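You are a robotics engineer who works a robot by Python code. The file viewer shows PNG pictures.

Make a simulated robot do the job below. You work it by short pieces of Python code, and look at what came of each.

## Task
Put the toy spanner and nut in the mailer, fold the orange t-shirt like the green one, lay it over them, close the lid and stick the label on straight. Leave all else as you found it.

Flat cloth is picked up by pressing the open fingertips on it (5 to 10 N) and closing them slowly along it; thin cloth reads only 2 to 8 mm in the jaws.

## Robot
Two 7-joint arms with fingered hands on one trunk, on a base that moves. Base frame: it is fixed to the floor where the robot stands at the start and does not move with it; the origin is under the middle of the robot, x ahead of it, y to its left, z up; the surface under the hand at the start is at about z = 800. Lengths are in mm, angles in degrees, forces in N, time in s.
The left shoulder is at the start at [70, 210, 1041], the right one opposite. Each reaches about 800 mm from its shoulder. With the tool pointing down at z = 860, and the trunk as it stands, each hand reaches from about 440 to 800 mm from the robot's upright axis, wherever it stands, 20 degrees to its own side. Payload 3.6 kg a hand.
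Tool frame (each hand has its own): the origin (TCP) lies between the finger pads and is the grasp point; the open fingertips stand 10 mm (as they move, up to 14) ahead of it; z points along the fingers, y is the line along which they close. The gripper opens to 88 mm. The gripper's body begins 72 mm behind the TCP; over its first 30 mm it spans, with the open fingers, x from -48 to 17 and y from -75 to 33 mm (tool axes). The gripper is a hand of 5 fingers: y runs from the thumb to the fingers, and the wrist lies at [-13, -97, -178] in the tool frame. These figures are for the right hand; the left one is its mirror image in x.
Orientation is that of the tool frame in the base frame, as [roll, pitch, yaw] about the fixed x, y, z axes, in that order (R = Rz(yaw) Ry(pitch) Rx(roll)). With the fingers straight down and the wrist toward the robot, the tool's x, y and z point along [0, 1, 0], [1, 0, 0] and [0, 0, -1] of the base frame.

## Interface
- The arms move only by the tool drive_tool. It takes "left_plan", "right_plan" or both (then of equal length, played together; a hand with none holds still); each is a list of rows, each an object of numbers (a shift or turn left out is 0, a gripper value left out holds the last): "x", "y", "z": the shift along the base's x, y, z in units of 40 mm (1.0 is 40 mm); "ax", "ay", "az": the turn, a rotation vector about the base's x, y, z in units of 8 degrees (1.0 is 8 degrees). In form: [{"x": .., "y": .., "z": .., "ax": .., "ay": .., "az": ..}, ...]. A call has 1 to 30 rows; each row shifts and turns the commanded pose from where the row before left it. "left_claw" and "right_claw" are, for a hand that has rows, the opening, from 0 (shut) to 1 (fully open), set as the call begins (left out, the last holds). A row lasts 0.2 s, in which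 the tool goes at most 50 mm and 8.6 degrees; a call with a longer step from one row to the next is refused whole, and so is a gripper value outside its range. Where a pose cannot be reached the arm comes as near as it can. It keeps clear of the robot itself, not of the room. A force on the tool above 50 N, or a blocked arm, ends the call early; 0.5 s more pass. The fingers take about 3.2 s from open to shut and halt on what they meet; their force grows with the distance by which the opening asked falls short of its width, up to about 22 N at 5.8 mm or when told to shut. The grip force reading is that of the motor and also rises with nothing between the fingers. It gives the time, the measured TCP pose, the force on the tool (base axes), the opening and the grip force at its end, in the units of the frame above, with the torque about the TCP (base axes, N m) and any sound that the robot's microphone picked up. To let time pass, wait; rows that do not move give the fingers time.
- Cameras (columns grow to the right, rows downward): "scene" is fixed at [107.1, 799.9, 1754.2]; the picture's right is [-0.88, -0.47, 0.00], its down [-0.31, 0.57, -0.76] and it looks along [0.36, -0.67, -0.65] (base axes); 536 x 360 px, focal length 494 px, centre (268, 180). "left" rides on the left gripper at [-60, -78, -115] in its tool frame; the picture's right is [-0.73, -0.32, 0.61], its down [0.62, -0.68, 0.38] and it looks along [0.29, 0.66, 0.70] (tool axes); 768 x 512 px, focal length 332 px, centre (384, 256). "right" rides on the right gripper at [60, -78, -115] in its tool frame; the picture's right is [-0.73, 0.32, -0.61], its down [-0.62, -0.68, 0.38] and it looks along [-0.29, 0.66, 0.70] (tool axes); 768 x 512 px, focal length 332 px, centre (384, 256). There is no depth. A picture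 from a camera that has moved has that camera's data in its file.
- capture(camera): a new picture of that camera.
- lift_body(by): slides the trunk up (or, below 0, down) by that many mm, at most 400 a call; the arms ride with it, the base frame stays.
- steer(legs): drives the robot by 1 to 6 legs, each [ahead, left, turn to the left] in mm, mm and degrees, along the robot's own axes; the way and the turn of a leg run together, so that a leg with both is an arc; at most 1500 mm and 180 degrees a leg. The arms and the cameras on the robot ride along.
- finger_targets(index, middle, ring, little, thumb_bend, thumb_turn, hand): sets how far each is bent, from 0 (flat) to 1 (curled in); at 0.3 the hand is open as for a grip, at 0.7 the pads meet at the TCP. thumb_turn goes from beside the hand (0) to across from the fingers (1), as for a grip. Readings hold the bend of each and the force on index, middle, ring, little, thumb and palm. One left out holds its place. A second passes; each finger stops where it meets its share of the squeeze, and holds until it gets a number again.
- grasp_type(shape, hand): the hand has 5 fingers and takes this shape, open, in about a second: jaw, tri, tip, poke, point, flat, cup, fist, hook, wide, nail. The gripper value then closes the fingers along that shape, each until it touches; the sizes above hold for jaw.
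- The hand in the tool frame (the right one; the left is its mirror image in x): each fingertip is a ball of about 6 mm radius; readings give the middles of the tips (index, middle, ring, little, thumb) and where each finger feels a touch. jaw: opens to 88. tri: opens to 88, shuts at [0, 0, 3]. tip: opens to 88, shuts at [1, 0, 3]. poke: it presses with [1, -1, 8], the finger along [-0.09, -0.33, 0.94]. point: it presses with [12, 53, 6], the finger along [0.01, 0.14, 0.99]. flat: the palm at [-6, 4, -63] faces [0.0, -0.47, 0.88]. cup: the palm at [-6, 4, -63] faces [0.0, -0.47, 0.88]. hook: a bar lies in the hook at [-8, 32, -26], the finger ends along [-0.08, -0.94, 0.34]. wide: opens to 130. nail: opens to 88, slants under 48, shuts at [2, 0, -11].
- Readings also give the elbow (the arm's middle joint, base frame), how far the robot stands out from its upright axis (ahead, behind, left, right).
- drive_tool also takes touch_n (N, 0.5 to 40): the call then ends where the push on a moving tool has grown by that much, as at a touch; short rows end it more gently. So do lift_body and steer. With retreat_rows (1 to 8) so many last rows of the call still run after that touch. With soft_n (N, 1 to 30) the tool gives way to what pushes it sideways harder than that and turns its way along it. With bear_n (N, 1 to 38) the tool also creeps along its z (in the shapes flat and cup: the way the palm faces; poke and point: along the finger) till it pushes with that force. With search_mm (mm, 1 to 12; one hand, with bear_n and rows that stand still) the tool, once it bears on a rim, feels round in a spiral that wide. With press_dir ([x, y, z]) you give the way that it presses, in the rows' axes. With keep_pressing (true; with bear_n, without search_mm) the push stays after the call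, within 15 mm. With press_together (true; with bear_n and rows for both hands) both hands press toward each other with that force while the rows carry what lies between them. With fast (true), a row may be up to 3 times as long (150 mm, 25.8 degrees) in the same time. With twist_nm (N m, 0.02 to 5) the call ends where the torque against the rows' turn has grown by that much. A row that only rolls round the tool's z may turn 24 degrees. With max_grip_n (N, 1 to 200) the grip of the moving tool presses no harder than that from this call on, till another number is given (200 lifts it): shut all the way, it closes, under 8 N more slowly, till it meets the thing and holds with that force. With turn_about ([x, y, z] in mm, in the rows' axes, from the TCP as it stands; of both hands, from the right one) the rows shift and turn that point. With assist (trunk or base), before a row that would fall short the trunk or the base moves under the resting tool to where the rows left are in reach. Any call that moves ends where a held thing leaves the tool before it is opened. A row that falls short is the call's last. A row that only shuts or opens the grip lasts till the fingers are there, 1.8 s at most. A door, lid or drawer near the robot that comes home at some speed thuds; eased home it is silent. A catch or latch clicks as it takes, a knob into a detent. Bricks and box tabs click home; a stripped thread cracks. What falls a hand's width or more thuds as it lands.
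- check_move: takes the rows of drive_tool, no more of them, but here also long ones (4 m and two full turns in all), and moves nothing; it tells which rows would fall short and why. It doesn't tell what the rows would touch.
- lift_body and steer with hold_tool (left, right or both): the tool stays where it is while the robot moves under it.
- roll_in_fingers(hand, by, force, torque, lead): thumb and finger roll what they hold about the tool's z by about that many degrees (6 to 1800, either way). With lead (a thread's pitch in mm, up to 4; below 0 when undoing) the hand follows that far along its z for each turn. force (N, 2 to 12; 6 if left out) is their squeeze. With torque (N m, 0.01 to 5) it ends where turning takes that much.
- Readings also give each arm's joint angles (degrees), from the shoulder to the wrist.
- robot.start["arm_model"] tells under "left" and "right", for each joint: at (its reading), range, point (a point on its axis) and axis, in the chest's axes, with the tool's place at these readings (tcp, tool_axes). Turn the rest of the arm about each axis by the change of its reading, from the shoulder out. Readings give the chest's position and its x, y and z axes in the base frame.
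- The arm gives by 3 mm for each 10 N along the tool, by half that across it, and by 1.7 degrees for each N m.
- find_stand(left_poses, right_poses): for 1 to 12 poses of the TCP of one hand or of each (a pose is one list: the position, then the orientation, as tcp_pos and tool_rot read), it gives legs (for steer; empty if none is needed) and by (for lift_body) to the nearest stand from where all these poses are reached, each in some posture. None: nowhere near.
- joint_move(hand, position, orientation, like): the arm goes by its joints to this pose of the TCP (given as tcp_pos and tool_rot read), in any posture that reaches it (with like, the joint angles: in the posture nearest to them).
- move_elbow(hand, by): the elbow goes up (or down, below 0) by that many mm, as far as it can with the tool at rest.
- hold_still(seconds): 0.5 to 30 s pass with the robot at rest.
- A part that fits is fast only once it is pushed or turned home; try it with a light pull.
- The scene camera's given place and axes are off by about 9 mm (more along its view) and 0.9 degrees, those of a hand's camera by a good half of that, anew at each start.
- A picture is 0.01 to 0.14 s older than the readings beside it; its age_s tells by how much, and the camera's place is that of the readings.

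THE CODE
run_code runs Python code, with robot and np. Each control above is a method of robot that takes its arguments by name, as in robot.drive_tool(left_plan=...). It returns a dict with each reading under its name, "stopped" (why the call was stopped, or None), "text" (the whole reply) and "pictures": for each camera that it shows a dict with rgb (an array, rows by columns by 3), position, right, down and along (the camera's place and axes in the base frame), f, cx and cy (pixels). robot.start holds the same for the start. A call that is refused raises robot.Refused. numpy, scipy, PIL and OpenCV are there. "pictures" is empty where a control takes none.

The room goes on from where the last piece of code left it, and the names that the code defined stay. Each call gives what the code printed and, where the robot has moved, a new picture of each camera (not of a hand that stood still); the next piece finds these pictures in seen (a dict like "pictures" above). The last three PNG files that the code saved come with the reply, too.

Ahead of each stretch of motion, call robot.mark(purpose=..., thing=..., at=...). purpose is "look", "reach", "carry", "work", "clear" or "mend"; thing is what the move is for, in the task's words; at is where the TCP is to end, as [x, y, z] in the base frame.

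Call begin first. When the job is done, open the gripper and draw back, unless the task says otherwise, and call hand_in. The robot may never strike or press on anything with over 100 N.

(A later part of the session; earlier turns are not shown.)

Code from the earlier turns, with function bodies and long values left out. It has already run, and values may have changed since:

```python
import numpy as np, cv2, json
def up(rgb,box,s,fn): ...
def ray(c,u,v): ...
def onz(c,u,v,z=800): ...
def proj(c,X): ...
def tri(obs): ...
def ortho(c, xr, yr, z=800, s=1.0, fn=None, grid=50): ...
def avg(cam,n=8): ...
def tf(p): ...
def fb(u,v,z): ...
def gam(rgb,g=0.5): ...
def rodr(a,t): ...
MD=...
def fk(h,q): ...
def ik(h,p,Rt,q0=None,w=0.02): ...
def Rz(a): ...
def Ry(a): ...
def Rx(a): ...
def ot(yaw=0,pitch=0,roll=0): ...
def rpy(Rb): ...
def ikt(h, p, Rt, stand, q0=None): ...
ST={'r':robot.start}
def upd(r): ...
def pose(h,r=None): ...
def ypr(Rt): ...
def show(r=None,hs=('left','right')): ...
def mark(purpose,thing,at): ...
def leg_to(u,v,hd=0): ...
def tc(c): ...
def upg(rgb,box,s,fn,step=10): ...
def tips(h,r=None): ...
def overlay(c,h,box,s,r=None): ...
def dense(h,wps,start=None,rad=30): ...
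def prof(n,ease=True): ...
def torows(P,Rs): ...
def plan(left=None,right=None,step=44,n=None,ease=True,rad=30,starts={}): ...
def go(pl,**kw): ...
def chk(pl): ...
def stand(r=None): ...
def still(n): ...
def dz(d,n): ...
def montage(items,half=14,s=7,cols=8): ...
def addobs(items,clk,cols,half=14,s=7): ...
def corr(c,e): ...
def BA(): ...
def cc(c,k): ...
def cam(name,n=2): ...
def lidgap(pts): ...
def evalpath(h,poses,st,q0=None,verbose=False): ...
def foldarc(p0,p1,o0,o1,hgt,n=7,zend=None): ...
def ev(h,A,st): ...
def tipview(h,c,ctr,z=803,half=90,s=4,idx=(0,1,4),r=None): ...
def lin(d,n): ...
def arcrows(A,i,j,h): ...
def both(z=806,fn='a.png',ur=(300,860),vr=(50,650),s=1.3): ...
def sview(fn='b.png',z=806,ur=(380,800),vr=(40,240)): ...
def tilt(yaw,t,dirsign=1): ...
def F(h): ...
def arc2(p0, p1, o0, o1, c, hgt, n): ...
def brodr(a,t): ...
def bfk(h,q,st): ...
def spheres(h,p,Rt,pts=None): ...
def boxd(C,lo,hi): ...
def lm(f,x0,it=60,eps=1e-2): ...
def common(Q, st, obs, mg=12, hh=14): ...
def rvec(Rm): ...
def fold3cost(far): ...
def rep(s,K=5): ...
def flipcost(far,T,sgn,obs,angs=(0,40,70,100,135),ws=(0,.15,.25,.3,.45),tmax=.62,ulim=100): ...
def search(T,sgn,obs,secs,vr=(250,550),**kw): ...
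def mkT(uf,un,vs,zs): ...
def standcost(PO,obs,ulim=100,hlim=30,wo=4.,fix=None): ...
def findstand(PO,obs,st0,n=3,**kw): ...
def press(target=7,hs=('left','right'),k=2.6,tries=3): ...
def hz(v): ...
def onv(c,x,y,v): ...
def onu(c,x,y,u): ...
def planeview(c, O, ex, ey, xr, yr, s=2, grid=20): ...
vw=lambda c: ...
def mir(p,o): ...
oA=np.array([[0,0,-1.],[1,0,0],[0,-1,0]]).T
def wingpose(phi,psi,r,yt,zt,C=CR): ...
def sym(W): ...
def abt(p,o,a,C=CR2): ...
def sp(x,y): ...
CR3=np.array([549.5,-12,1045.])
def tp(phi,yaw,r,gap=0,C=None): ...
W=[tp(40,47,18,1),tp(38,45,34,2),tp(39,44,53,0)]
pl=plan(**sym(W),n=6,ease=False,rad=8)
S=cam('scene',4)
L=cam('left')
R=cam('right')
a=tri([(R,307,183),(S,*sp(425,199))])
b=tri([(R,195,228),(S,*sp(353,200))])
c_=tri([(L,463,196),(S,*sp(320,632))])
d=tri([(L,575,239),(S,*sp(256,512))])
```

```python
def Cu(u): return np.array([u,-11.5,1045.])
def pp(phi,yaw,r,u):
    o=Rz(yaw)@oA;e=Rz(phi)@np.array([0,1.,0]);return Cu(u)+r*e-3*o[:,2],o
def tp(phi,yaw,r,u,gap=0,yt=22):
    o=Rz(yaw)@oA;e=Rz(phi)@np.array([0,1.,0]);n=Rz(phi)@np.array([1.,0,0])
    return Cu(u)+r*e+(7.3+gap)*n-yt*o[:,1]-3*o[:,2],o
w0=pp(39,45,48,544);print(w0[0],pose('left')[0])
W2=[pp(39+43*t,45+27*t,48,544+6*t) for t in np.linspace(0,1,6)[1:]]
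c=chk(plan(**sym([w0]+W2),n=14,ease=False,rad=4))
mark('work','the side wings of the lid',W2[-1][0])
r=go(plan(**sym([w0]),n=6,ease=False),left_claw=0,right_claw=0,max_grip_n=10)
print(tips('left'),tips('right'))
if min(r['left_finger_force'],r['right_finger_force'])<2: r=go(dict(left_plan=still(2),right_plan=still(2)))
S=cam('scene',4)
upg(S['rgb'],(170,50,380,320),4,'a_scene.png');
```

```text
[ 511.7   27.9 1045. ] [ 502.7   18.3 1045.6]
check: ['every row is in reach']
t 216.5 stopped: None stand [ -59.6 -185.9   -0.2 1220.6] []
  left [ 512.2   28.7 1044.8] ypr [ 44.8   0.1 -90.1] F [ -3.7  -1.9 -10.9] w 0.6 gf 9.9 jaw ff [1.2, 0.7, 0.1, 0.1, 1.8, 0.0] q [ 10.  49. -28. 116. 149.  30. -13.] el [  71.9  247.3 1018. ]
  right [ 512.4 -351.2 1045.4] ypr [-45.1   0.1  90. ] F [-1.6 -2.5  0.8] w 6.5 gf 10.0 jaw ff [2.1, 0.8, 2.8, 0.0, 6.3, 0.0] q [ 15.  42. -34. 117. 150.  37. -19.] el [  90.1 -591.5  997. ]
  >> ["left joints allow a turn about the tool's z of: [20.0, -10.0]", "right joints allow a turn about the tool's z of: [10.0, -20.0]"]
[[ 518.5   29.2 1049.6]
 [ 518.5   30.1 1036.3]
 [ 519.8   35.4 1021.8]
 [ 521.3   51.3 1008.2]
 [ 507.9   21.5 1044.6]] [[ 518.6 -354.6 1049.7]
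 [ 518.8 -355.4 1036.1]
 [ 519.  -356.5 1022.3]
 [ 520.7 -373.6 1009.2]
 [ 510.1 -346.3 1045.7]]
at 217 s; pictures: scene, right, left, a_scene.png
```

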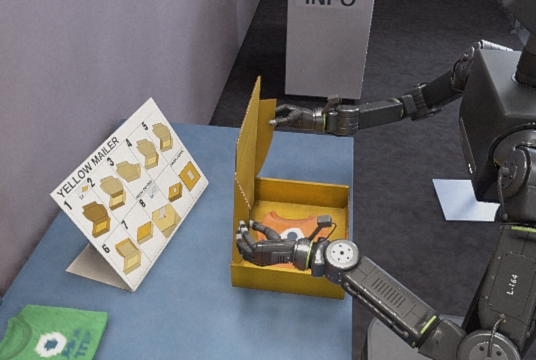

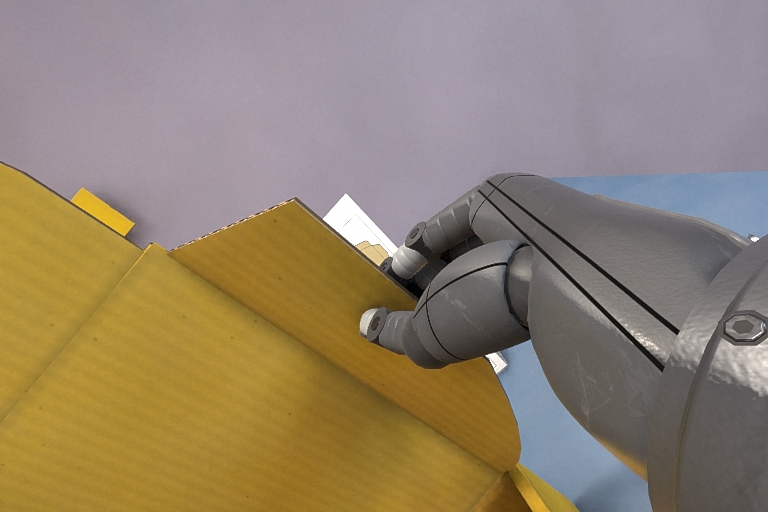

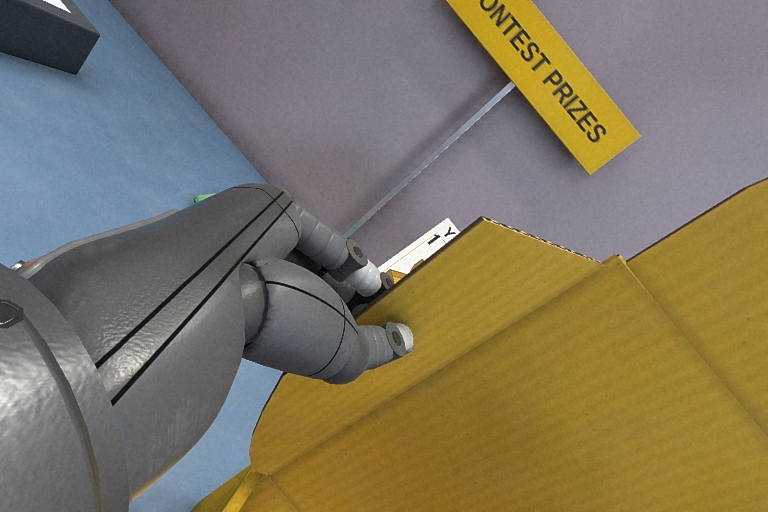

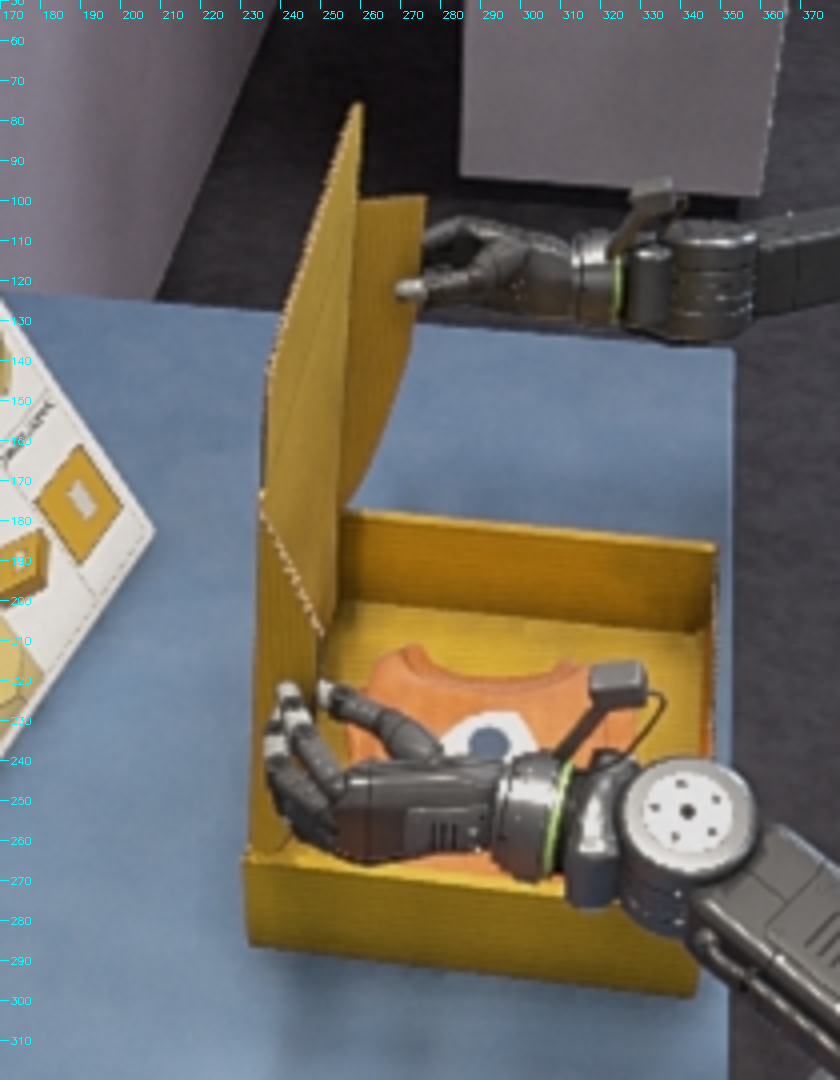

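```python
W2=[pp(39+43*t,45+27*t,48,544+8*t) for t in np.linspace(0,1,6)[1:]]
r=go(plan(**sym(W2),n=8,ease=False,rad=4))
print(tips('left'),tips('right'))
S=cam('scene',4);L=cam('left');R=cam('right')
upg(S['rgb'],(170,50,380,320),4,'a_scene.png');
```

```text
t 218.8 stopped: None stand [ -60.8 -186.2   -0.2 1220.6] []
  left [ 500.6   -2.9 1045.7] ypr [ 72.5   0.1 -89.9] F [-5.4  3.2 -9.6] w 0.0 gf 10.1 jaw ff [6.4, 5.5, 0.0, 0.0, 7.7, 0.1] q [ 12.  26. -34. 119. 131.  66. -24.] el [ 92.2 145.2 950. ]
  right [ 500.1 -320.9 1046. ] ypr [-72.2   0.4  89.7] F [-2.1 -8.5  2.3] w 6.5 gf 9.5 jaw ff [4.9, 2.4, 2.3, 0.1, 5.4, 0.0] q [ 14.  18. -39. 116. 126.  68. -26.] el [ 102.7 -478.   939. ]
  >> ["left joints allow a turn about the tool's z of: [320.0, -40.0]", "right joints allow a turn about the tool's z of: [60.0, -320.0]"]
[[ 506.9   -0.1 1052.7]
 [ 506.3    1.4 1036.9]
 [ 501.6    5.5 1022.1]
 [ 497.2   18.9 1009.5]
 [ 500.9   -7.6 1047.2]] [[ 505.2 -327.5 1051.2]
 [ 504.9 -329.3 1037.2]
 [ 501.9 -328.7 1023.2]
 [ 497.6 -345.6 1010.6]
 [ 499.  -317.6 1047.1]]
at 219 s; pictures: scene, right, left, a_scene.png
```

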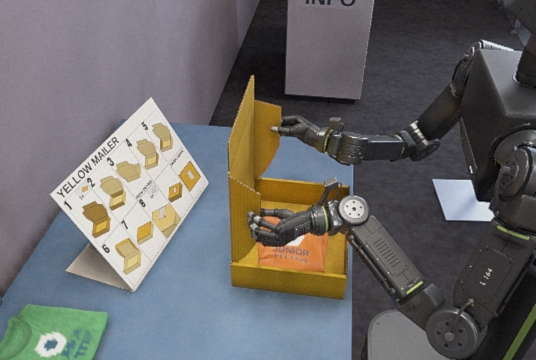

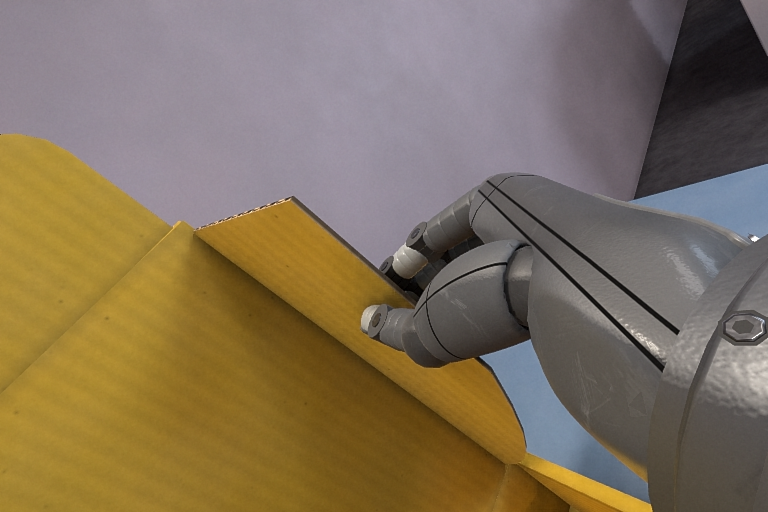

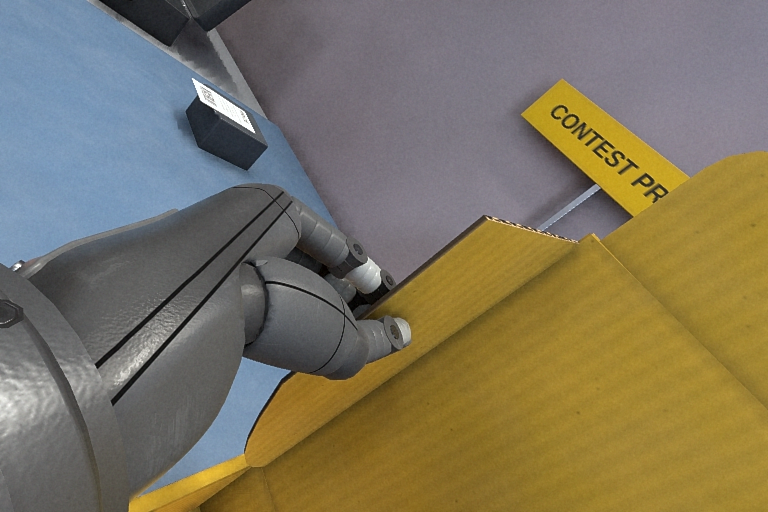

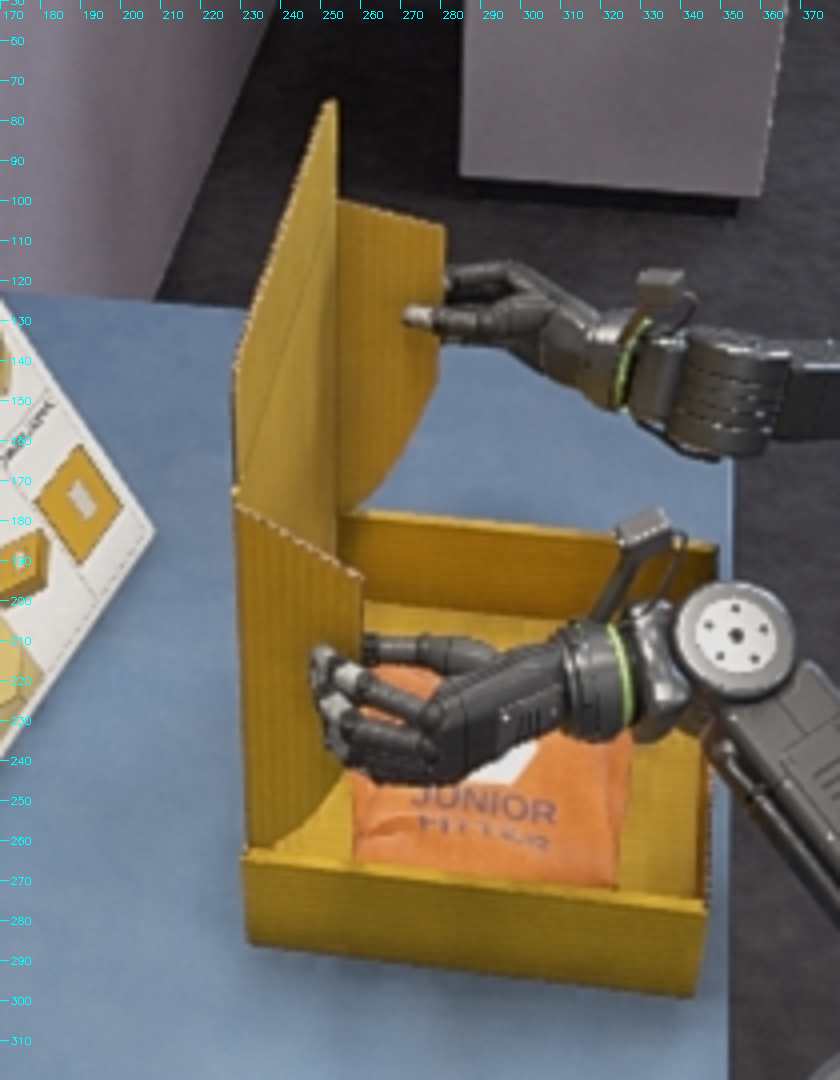

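```python
def wings(Ra,Sa,Rb,Sb,La,Sc,Lb,Sd):
    a=tri([(R,*Ra),(S,*sp(*Sa))]);b=tri([(R,*Rb),(S,*sp(*Sb))])
    c_=tri([(L,*La),(S,*sp(*Sc))]);d=tri([(L,*Lb),(S,*sp(*Sd))])
    for x in (a,b,c_,d):print(x)
    print('phiR',np.degrees(np.arctan2(b[0][0]-a[0][0],b[0][1]-a[0][1])),'phiL',np.degrees(np.arctan2(d[0][0]-c_[0][0],c_[0][1]-d[0][1])))
wings((293,197),(444,227),(195,229),(338,200),(486,216),(362,577),(578,241),(237,505))
print('box bottom corners',onz(S,*sp(250,945),800.5),onz(S,*sp(694,997),800.5))
print('box top corners',onz(S,*sp(243,858),879),onz(S,*sp(710,912),879),onz(S,*sp(718,547),879))
for h in ('left','right'):print([l for l in ST['r']['text'].split('\n') if l.startswith(h+'_touch') or 'torque' in l and l.startswith(h)])
```

```text
(array([ 482.7, -328.5, 1105.6]), [array([0.8, 2.9]), array([ 0.1, -0.4])])
(array([ 545.6, -309.6, 1130.7]), [array([0.7, 2. ]), array([ 0.1, -0.4])])
(array([ 484.4,    2.5, 1107.2]), [array([1.4, 0.1]), array([0. , 0.2])])
(array([ 548.9,  -13.9, 1132.7]), [array([0.2, 0. ]), array([-0.,  0.])])
phiR 73.2698251116854 phiL 75.73883825092945
box bottom corners [555.1  -2.1 800.5] [292.1  -1.2 800.5]
box top corners [555.7  -2.8 879. ] [291.1  -0.8 879. ] [ 290.6 -313.1  879. ]
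['left_ft_torque: [0.88, -1.3, 0.16]', 'left_touch: [[-5.5, 2.1, 3.4], [8.5, 2.7, 3.3], -, -, [-1.1, -0.9, 2.2]]']
['right_ft_torque: [-0.02, 0.08, 0.53]', 'right_touch: [[4.6, 4.3, 2.2], [-9.4, 4.0, 2.2], [-22.7, 3.8, 0.3], -, [1.1, 1.4, 0.3]]']
at 219 s; pictures: none, as the robot has not moved
```

```python
def rows_from(W,h='left'):
    out={}
    for h,Wh in W.items():
        p,o=pose(h);P=np.array([p]+[w[0] for w in Wh]);Rs=np.array([o]+[w[1] for w in Wh])
        out[h+'_plan']=torows(P,Rs)
    return out
N=11;W3=[]
for k in range(1,N+1):
    t=k/N;phi=80+(130-80)*t
    W3.append(tp(phi,72+2*t,44-4.6*t,549+3*t,gap=-1.0,yt=min(22,5+2.75*k)))
for w in W3:print(w[0],w[0]+w[1]@np.array([13,-97,-178]))
pl=rows_from(sym(W3));c=chk(pl)
mark('work','the side wings of the lid',W3[-1][0])
if 'every row' in c['text']:
    r=go(pl,left_claw=0.36,right_claw=0.36)
print(tips('left'),tips('right'))
for h in ('left','right'):print([l for l in ST['r']['text'].split('\n') if l.startswith(h+'_touch')])
S=cam('scene',4);L=cam('left');R=cam('right')
upg(S['rgb'],(170,50,380,320),4,'a_scene.png');
```

```text
[ 501.3   -7.5 1045. ] [ 302.1  -45.4 1032. ]
[ 500.4  -13.6 1045. ] [ 301.4  -52.1 1032. ]
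[ 499.9  -19.7 1045. ] [ 301.   -58.8 1032. ]
[ 499.7  -25.7 1045. ] [ 300.9  -65.4 1032. ]
[ 499.7  -31.6 1045. ] [ 301.1  -72.  1032. ]
[ 500.   -37.5 1045. ] [ 301.5  -78.5 1032. ]
[ 501.2  -41.1 1045. ] [ 302.8  -82.8 1032. ]
[ 502.8  -44.1 1045. ] [ 304.6  -86.4 1032. ]
[ 504.6  -47.  1045. ] [ 306.5  -89.9 1032. ]
[ 506.6  -49.8 1045. ] [ 308.6  -93.3 1032. ]
[ 508.8  -52.3 1045. ] [ 311.   -96.5 1032. ]
check: ['every row is in reach']
t 221.6 stopped: None stand [ -60.1 -186.3   -0.2 1220.2] []
  left [ 509.3  -52.4 1044.5] ypr [ 73.9  -0.  -90. ] F [ -5.1   3.  -12.6] w 31.3 gf 0.1 jaw ff [0.7, 2.7, 0.1, 0.0, 0.0, 0.0] q [ 14.  15. -36. 114. 124.  67. -27.] el [102.3  85.1 934. ]
  right [ 509.  -270.8 1043.5] ypr [-74.2   0.   90.1] F [-2.6 -8.   1. ] w 33.5 gf 0.2 jaw ff [0.6, 3.0, 0.0, 0.0, 0.0, 0.0] q [ 16.   7. -40. 109. 117.  69. -27.] el [ 110.4 -415.8  931. ]
  >> ["left joints allow a turn about the tool's z of: [320.0, -60.0]", "right joints allow a turn about the tool's z of: [50.0, -290.0]"]
[[ 517.   -34.  1050. ]
 [ 517.6  -31.9 1035.8]
 [ 515.2  -31.3 1021.2]
 [ 505.9  -26.8 1008. ]
 [ 504.8  -73.6 1044.3]] [[ 517.5 -291.3 1048.2]
 [ 519.  -292.3 1035.3]
 [ 515.3 -292.5 1020.4]
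 [ 505.6 -297.1 1006.9]
 [ 505.  -249.3 1043.3]]
['left_touch: [[-4.7, 16.0, 7.1], [12.1, 20.2, 10.6], -, -, -]']
['right_touch: [[4.7, 19.0, 8.0], [-12.9, 22.6, 10.0], -, -, -]']
at 222 s; pictures: scene, right, left, a_scene.png
```

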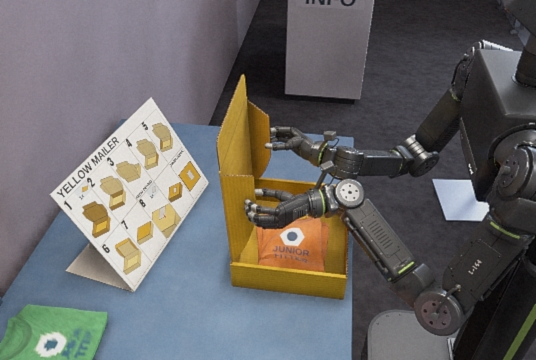

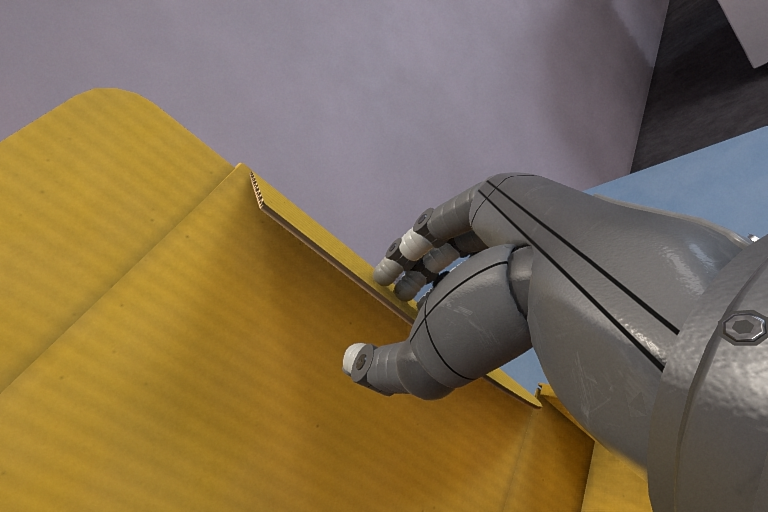

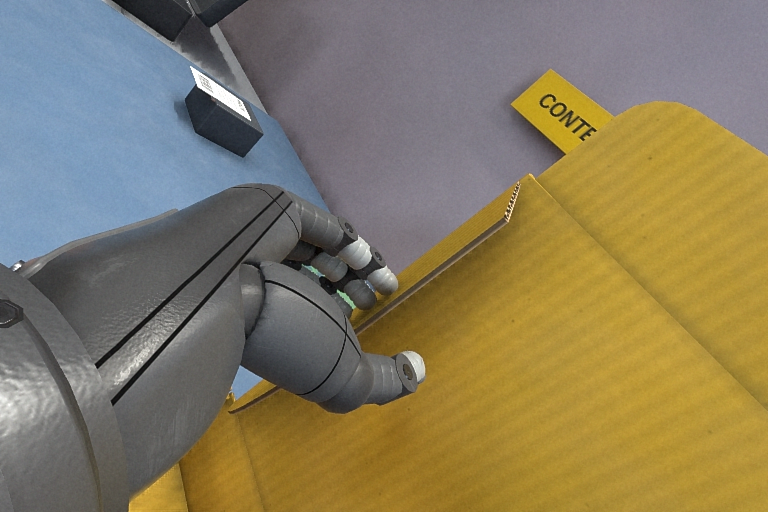

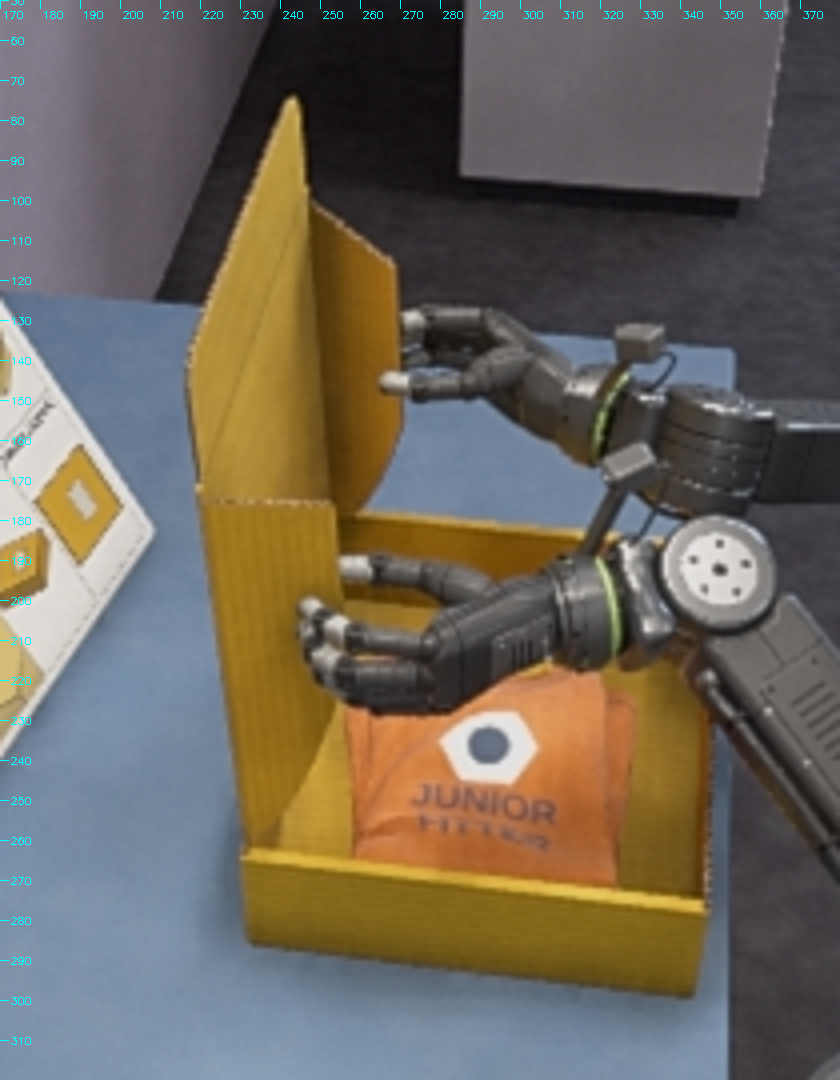

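```python
wings((261,207),(395,266),(251,173),(313,201),(506,221),(331,503),(519,182),(203,503))
print('box top corners',onz(S,*sp(243,858),879),onz(S,*sp(710,912),879),onz(S,*sp(718,547),879))
upg(L['rgb'],(200,150,600,450),3,'a_left.png',step=20);upg(R['rgb'],(200,150,600,450),3,'a_right.png',step=20);
```

```text
(array([ 505.8, -273.5, 1109.9]), [array([0.4, 1.8]), array([ 0.1, -0.3])])
(array([ 560.5, -306.3, 1130.1]), [array([0.1, 0.7]), array([ 0.1, -0.2])])
(array([ 508.1,  -48.3, 1110.4]), [array([ 0.2, -0. ]), array([-0.,  0.])])
(array([ 566.2,  -14.9, 1131.9]), [array([-0.8,  0. ]), array([-0. , -0.2])])
phiR 120.9360231736545 phiL 119.88190143515253
box top corners [555.7  -2.8 879. ] [291.1  -0.8 879. ] [ 290.6 -313.1  879. ]
at 222 s; pictures: a_left.png, a_right.png
```

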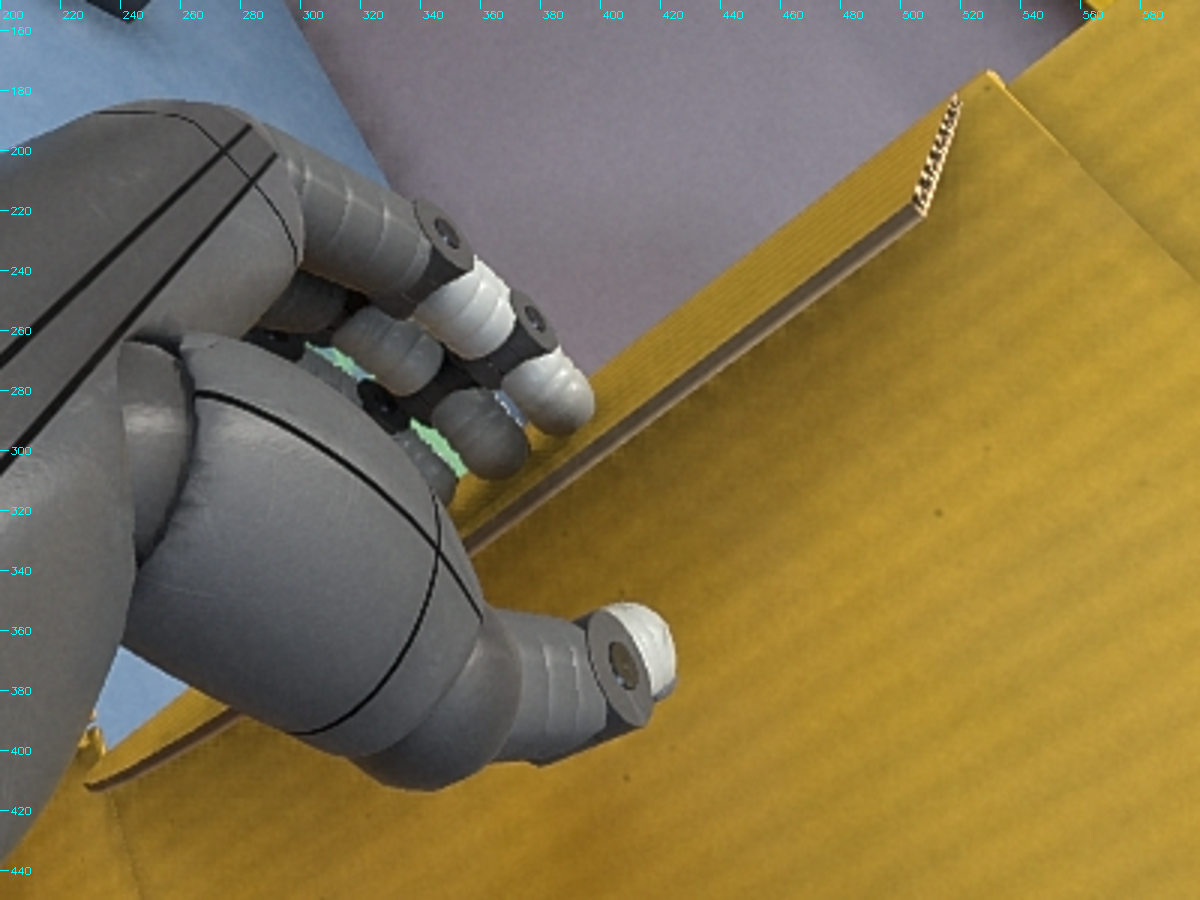

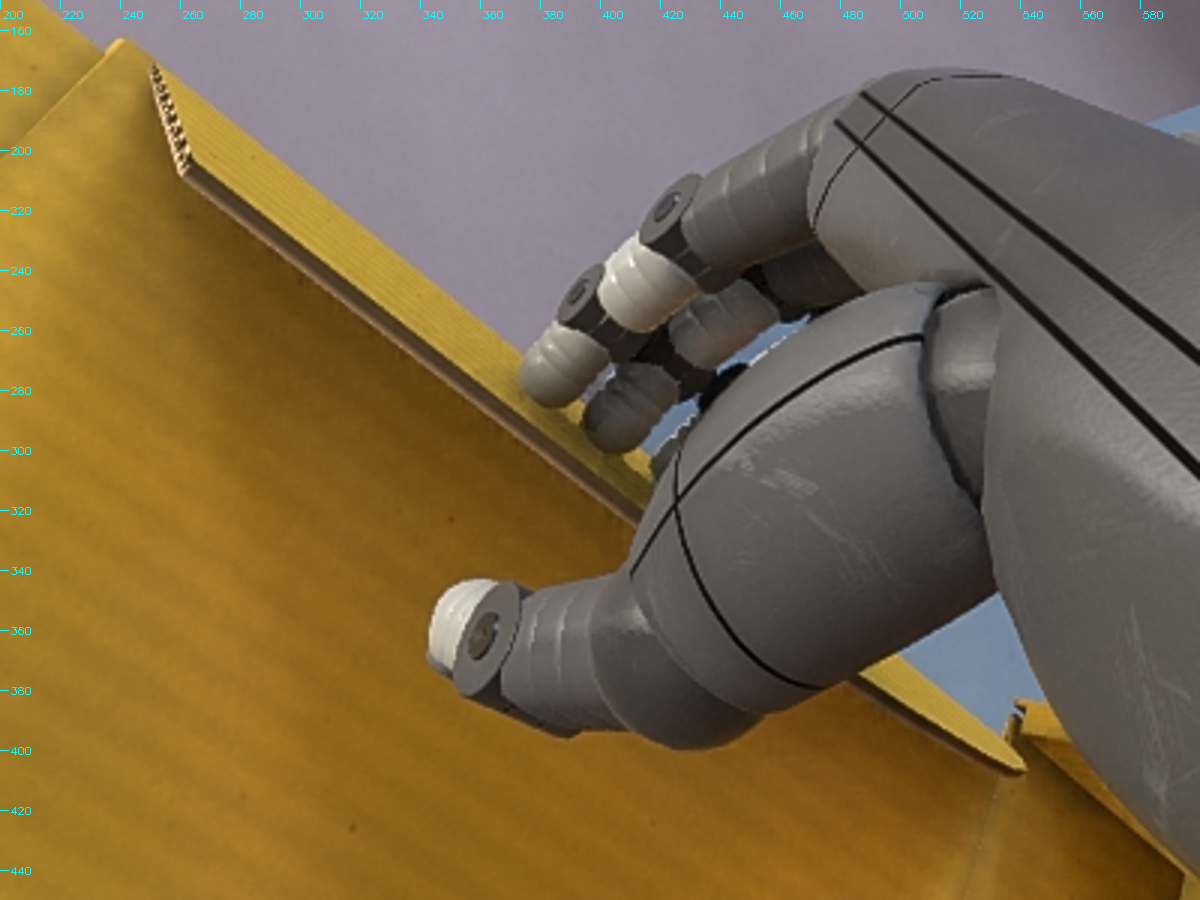

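```python
CR4=np.array([559.,-13.5,1045.])
p0=np.array([509.2,-52.3,1044.5]);o0=Rz(74)@oA
tipc=p0+22*o0[:,1]+3*o0[:,2]
def arc(d,du=0):   # tip centre swung by d about the crease, hand not turned
    t=CR4+Rz(d)@(tipc-CR4);return (t-tipc+p0+[du,0,0],o0)
Wf=[arc(3,1),arc(6,2),arc(6,2)]
r=go(rows_from(sym(Wf)))
L=cam('left');R=cam('right');S=cam('scene',3);L31,R31,S31=L,R,S
Wb=[arc(6-29*t,2-7*t) for t in np.linspace(0,1,6)[1:]]
mark('clear','the side wings of the lid',Wb[-1][0])
r=go(rows_from(sym(Wb)))
print(tips('left'),tips('right'))
for h in ('left','right'):print([l for l in ST['r']['text'].split('\n') if l.startswith(h+'_touch')])
S=cam('scene',4);L=cam('left');R=cam('right')
upg(S['rgb'],(170,50,380,320),4,'a_scene.png');upg(S31['rgb'],(170,50,380,320),4,'a_scene0.png');
```

```text
t 222.7 stopped: None stand [ -60.2 -186.4   -0.2 1220.3] []
  left [ 513.1  -56.5 1045.1] ypr [ 73.8  -0.  -90. ] F [ -5.3   2.2 -11.3] w 32.2 gf 0.0 jaw ff [0.0, 2.8, 0.0, 0.0, 0.0, 0.1] q [ 14.  14. -36. 113. 123.  67. -27.] el [106.3  81.6 934. ]
  right [ 513.2 -266.2 1045. ] ypr [-74.2   0.   90.1] F [-2.7 -7.2  0.4] w 33.2 gf 0.1 jaw ff [0.0, 3.0, 0.0, 0.0, 0.0, 0.0] q [ 16.   6. -40. 108. 117.  69. -27.] el [ 115.3 -411.2  932. ]
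  >> ["left joints allow a turn about the tool's z of: [320.0, -60.0]", "right joints allow a turn about the tool's z of: [50.0, -320.0]"]
t 224.3 stopped: None stand [ -59.8 -186.3   -0.2 1220.3] []
  left [ 500.6  -36.4 1044.1] ypr [ 73.8  -0.  -90. ] F [ -4.6   0.2 -12.2] w 31.9 gf 0.1 jaw ff [0.1, 1.1, 0.0, 0.0, 0.0, 0.0] q [ 12.  17. -34. 117. 125.  66. -27.] el [ 91.3  98.7 933. ]
  right [ 501.5 -286.7 1044.2] ypr [-73.5  -0.4  90. ] F [-2.4 -4.8 -0.5] w 33.2 gf 0.1 jaw ff [0.6, 0.7, 0.0, 0.0, 0.0, 0.0] q [ 14.  10. -39. 113. 120.  68. -28.] el [ 100.9 -430.5  929. ]
  >> ["left joints allow a turn about the tool's z of: [310.0, -60.0]", "right joints allow a turn about the tool's z of: [60.0, -320.0]"]
[[ 510.   -16.1 1049. ]
 [ 509.7  -16.8 1034.8]
 [ 506.6  -15.3 1020.8]
 [ 497.3  -10.8 1007.6]
 [ 496.1  -57.6 1043.9]] [[ 510.2 -307.1 1048.7]
 [ 510.2 -307.3 1035.3]
 [ 508.  -308.2 1020.9]
 [ 498.3 -312.8 1007.4]
 [ 497.2 -265.2 1044.2]]
['left_touch: [-, [9.6, 17.0, 4.7], -, -, -]']
['right_touch: [[5.3, 17.8, 6.1], [-9.1, 18.1, 5.0], -, -, -]']
at 224 s; pictures: scene, right, left, a_scene.png, a_scene0.png
```

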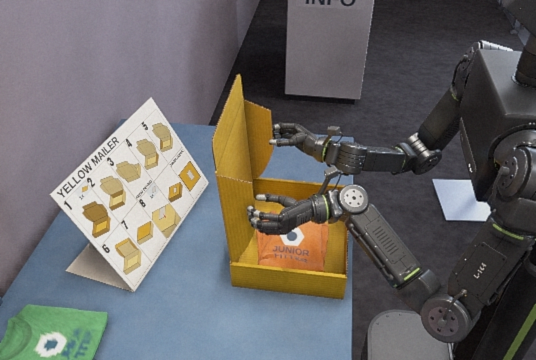

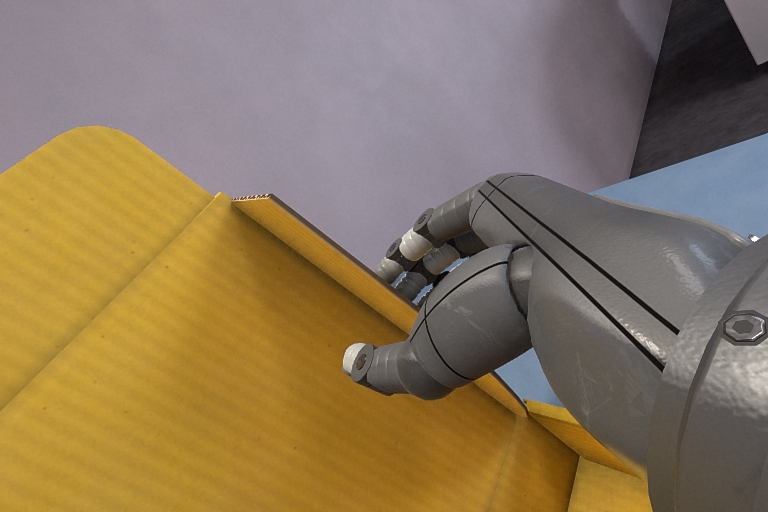

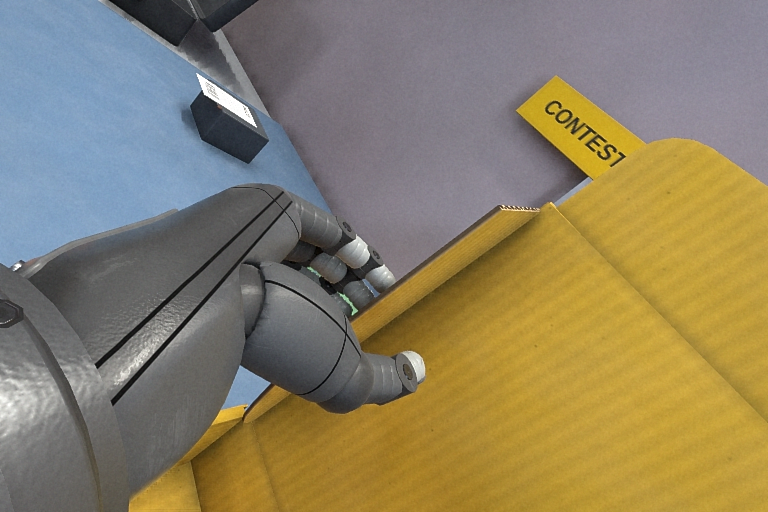

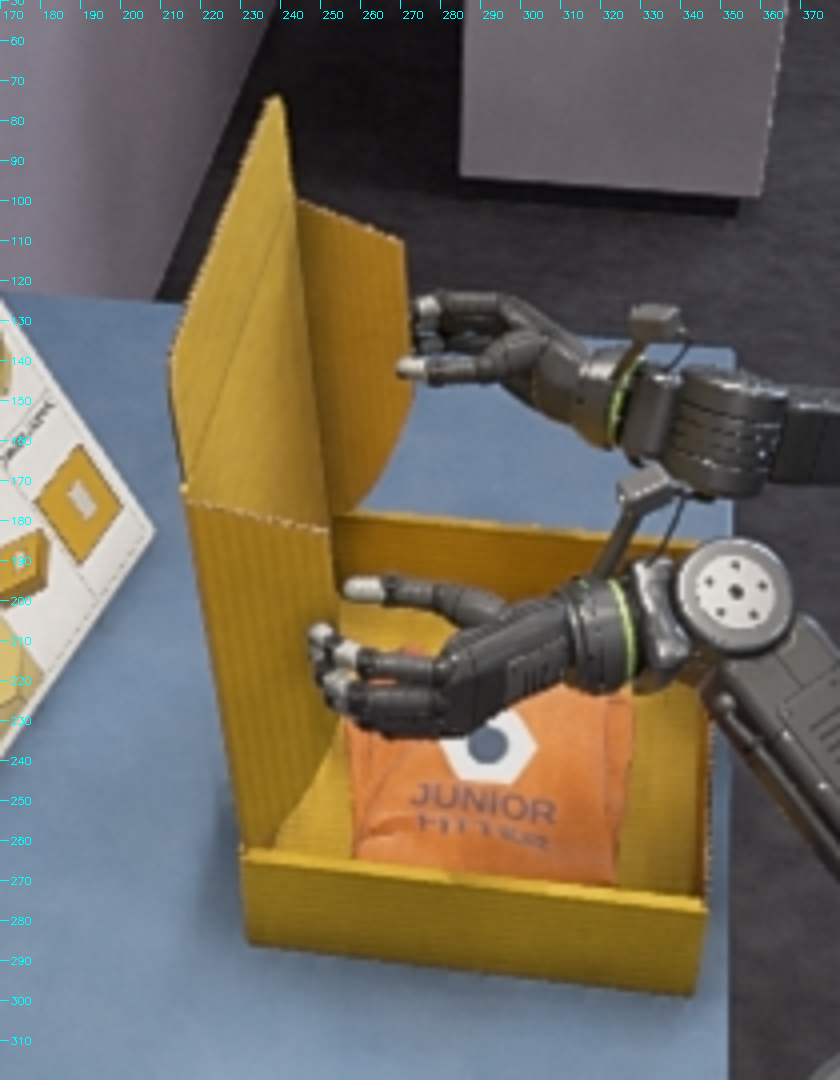

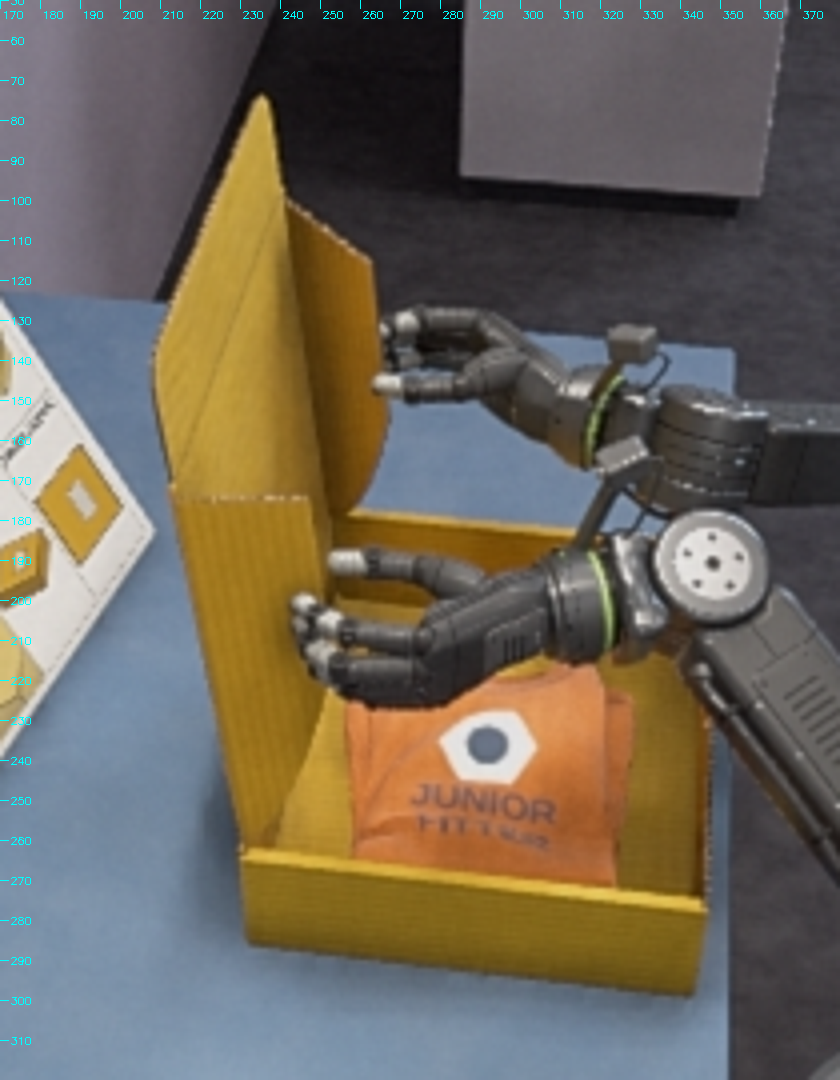

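```python
wings((269,195),(402,240),(232,200),(298,201),(501,206),(329,531),(540,209),(188,502))
upg(L31['rgb'],(200,150,600,450),3,'a_left.png',step=20);upg(R31['rgb'],(200,150,600,450),3,'a_right.png',step=20);
# card views saved earlier
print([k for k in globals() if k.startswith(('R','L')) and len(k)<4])
```

```text
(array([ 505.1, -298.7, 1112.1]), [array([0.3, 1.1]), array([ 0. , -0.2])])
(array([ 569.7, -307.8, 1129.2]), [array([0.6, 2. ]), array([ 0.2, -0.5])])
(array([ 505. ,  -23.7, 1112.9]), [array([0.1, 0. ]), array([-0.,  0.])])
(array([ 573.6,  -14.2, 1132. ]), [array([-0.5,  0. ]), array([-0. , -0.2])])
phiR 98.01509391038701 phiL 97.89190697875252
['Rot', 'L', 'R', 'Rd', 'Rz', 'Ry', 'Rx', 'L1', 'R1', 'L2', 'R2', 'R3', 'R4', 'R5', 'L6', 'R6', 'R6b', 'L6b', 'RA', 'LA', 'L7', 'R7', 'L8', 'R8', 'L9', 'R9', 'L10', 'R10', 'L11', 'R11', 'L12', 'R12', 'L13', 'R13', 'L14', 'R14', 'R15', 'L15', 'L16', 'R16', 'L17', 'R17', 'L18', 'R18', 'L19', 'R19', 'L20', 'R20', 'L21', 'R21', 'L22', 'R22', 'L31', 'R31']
at 224 s; pictures: a_left.png, a_right.png
```

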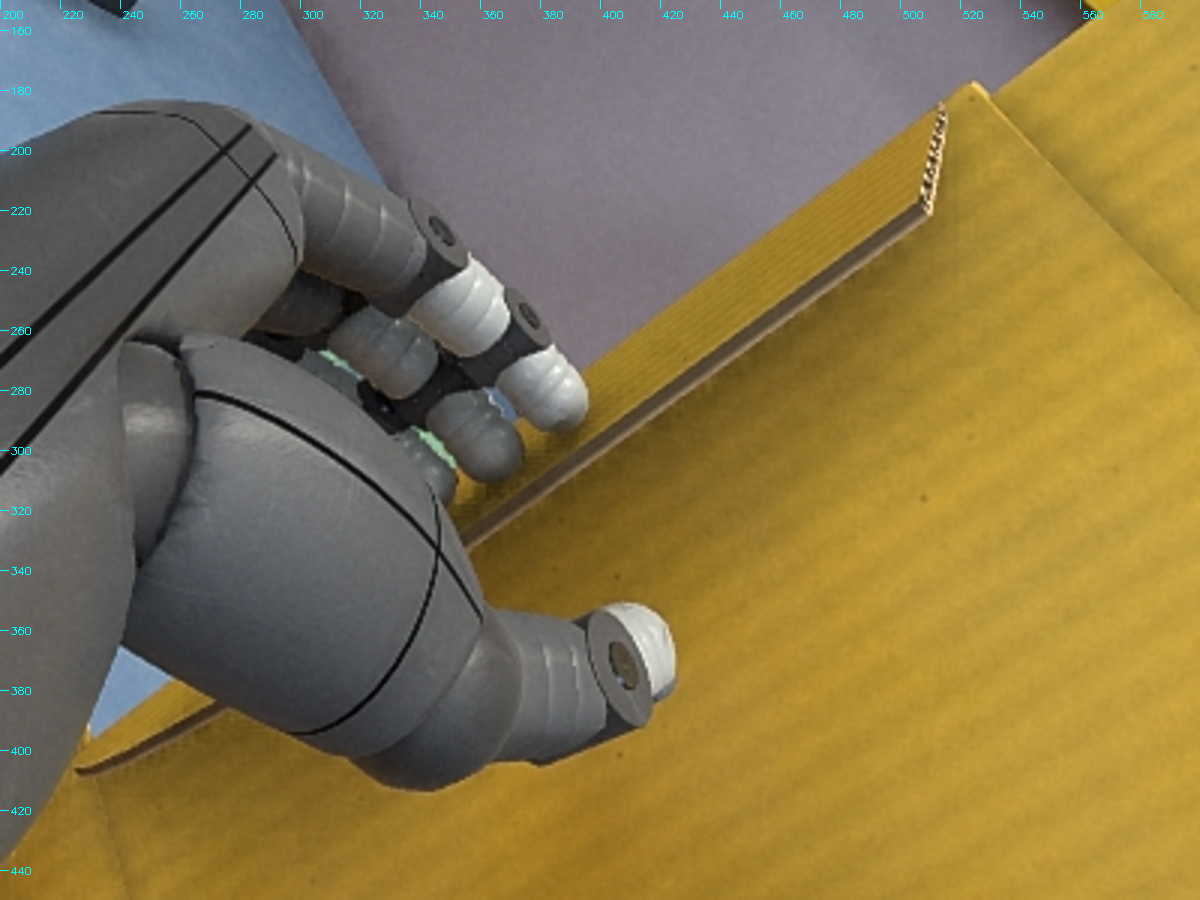

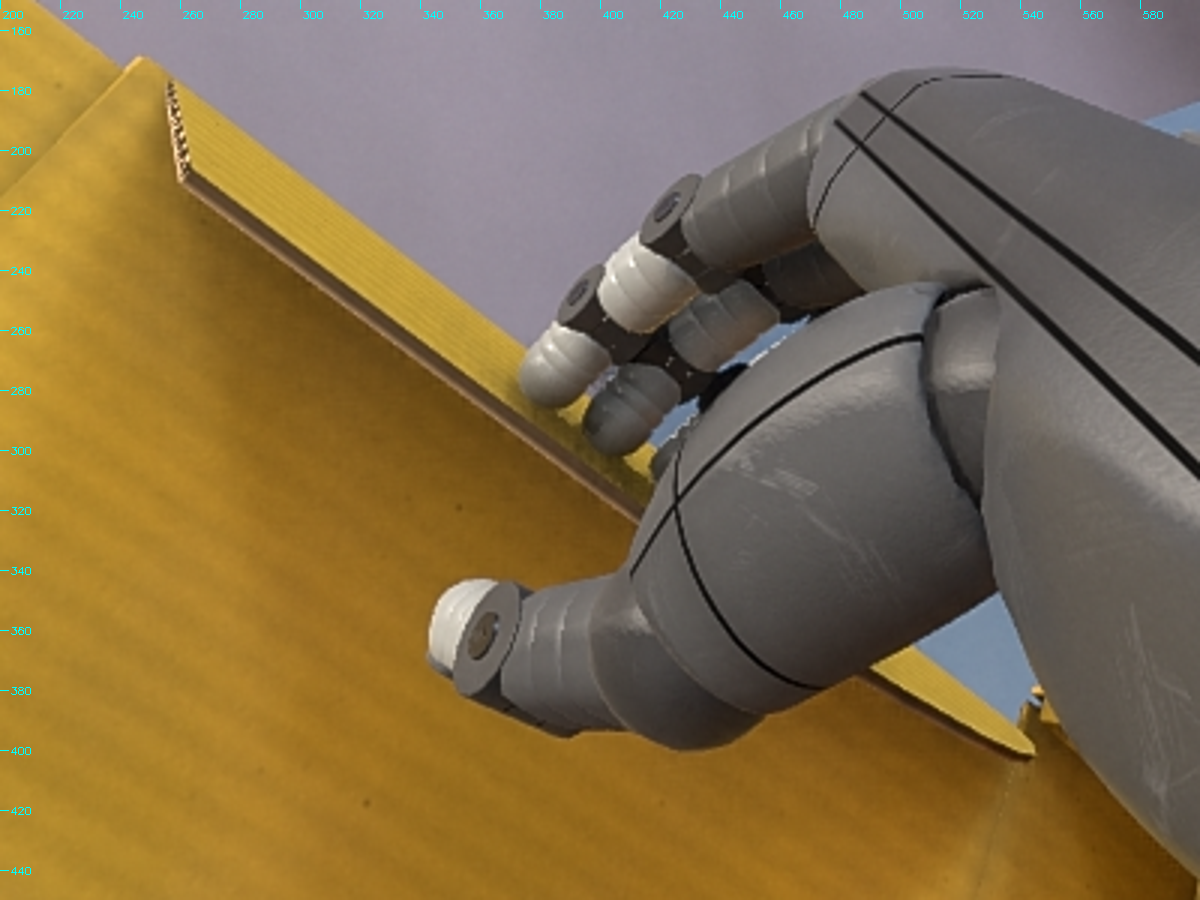

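```python
def th(u,v,yaw,w,dn=0,z=1045):   # left pose by thumb tip centre; dn = hand pointing down by so many degrees
    o=Rz(yaw)@Rx(dn)@oA
    return np.array([u,v,z])+(w/2+6)*o[:,1]-2*o[:,2],o
print((Rx(20)@oA)[:,2])
for dn in (0,15,30):
    W=[th(478,-30,58,38,dn*.2),th(478,5,35,46,dn*.55),th(500,15,12,55,dn*.9),th(517,6,3,55,dn),th(519,-43,3,40,dn)]
    pl=plan(**sym(W),rad=10);print(dn,len(pl['left_plan']));c=chk(pl)
    for h in ('left','right'):
        P,Rs=ST['ps'][h];print(h,evalpath(h,list(zip(P,Rs)),stand(),q0=np.array(ST['r'][h+'_joint angles'])))
print(MD['left']['rng'])
```

```text
[ 0.  -0.9 -0.3]
0 13
check: ['every row is in reach']
left (np.float64(0.0), array([69., 29., 45., 21., 21., 26., 41.]), 32)
right (np.float64(0.0), array([71., 24., 47., 23., 21., 23., 50.]), 32)
15 13
check: ['every row is in reach']
left (np.float64(0.0), array([70., 29., 34., 20., 14., 26., 37.]), 33)
right (np.float64(0.0), array([71., 24., 34., 21., 12., 23., 47.]), 33)
30 14
check: ['every row is in reach']
left (np.float64(0.0), array([ 70.,  29.,  22.,  19.,   7.,  25., 127.]), 33)
right (np.float64(0.0), array([ 66.,  24.,  17.,  20.,   3.,  23., 108.]), 33)
[[ -66.  170.]
 [ -23.  147.]
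 [-147.  147.]
 [   2.  144.]
 [-164.  164.]
 [ -81.   81.]
 [-172.  172.]]
at 224 s; pictures: scene
```

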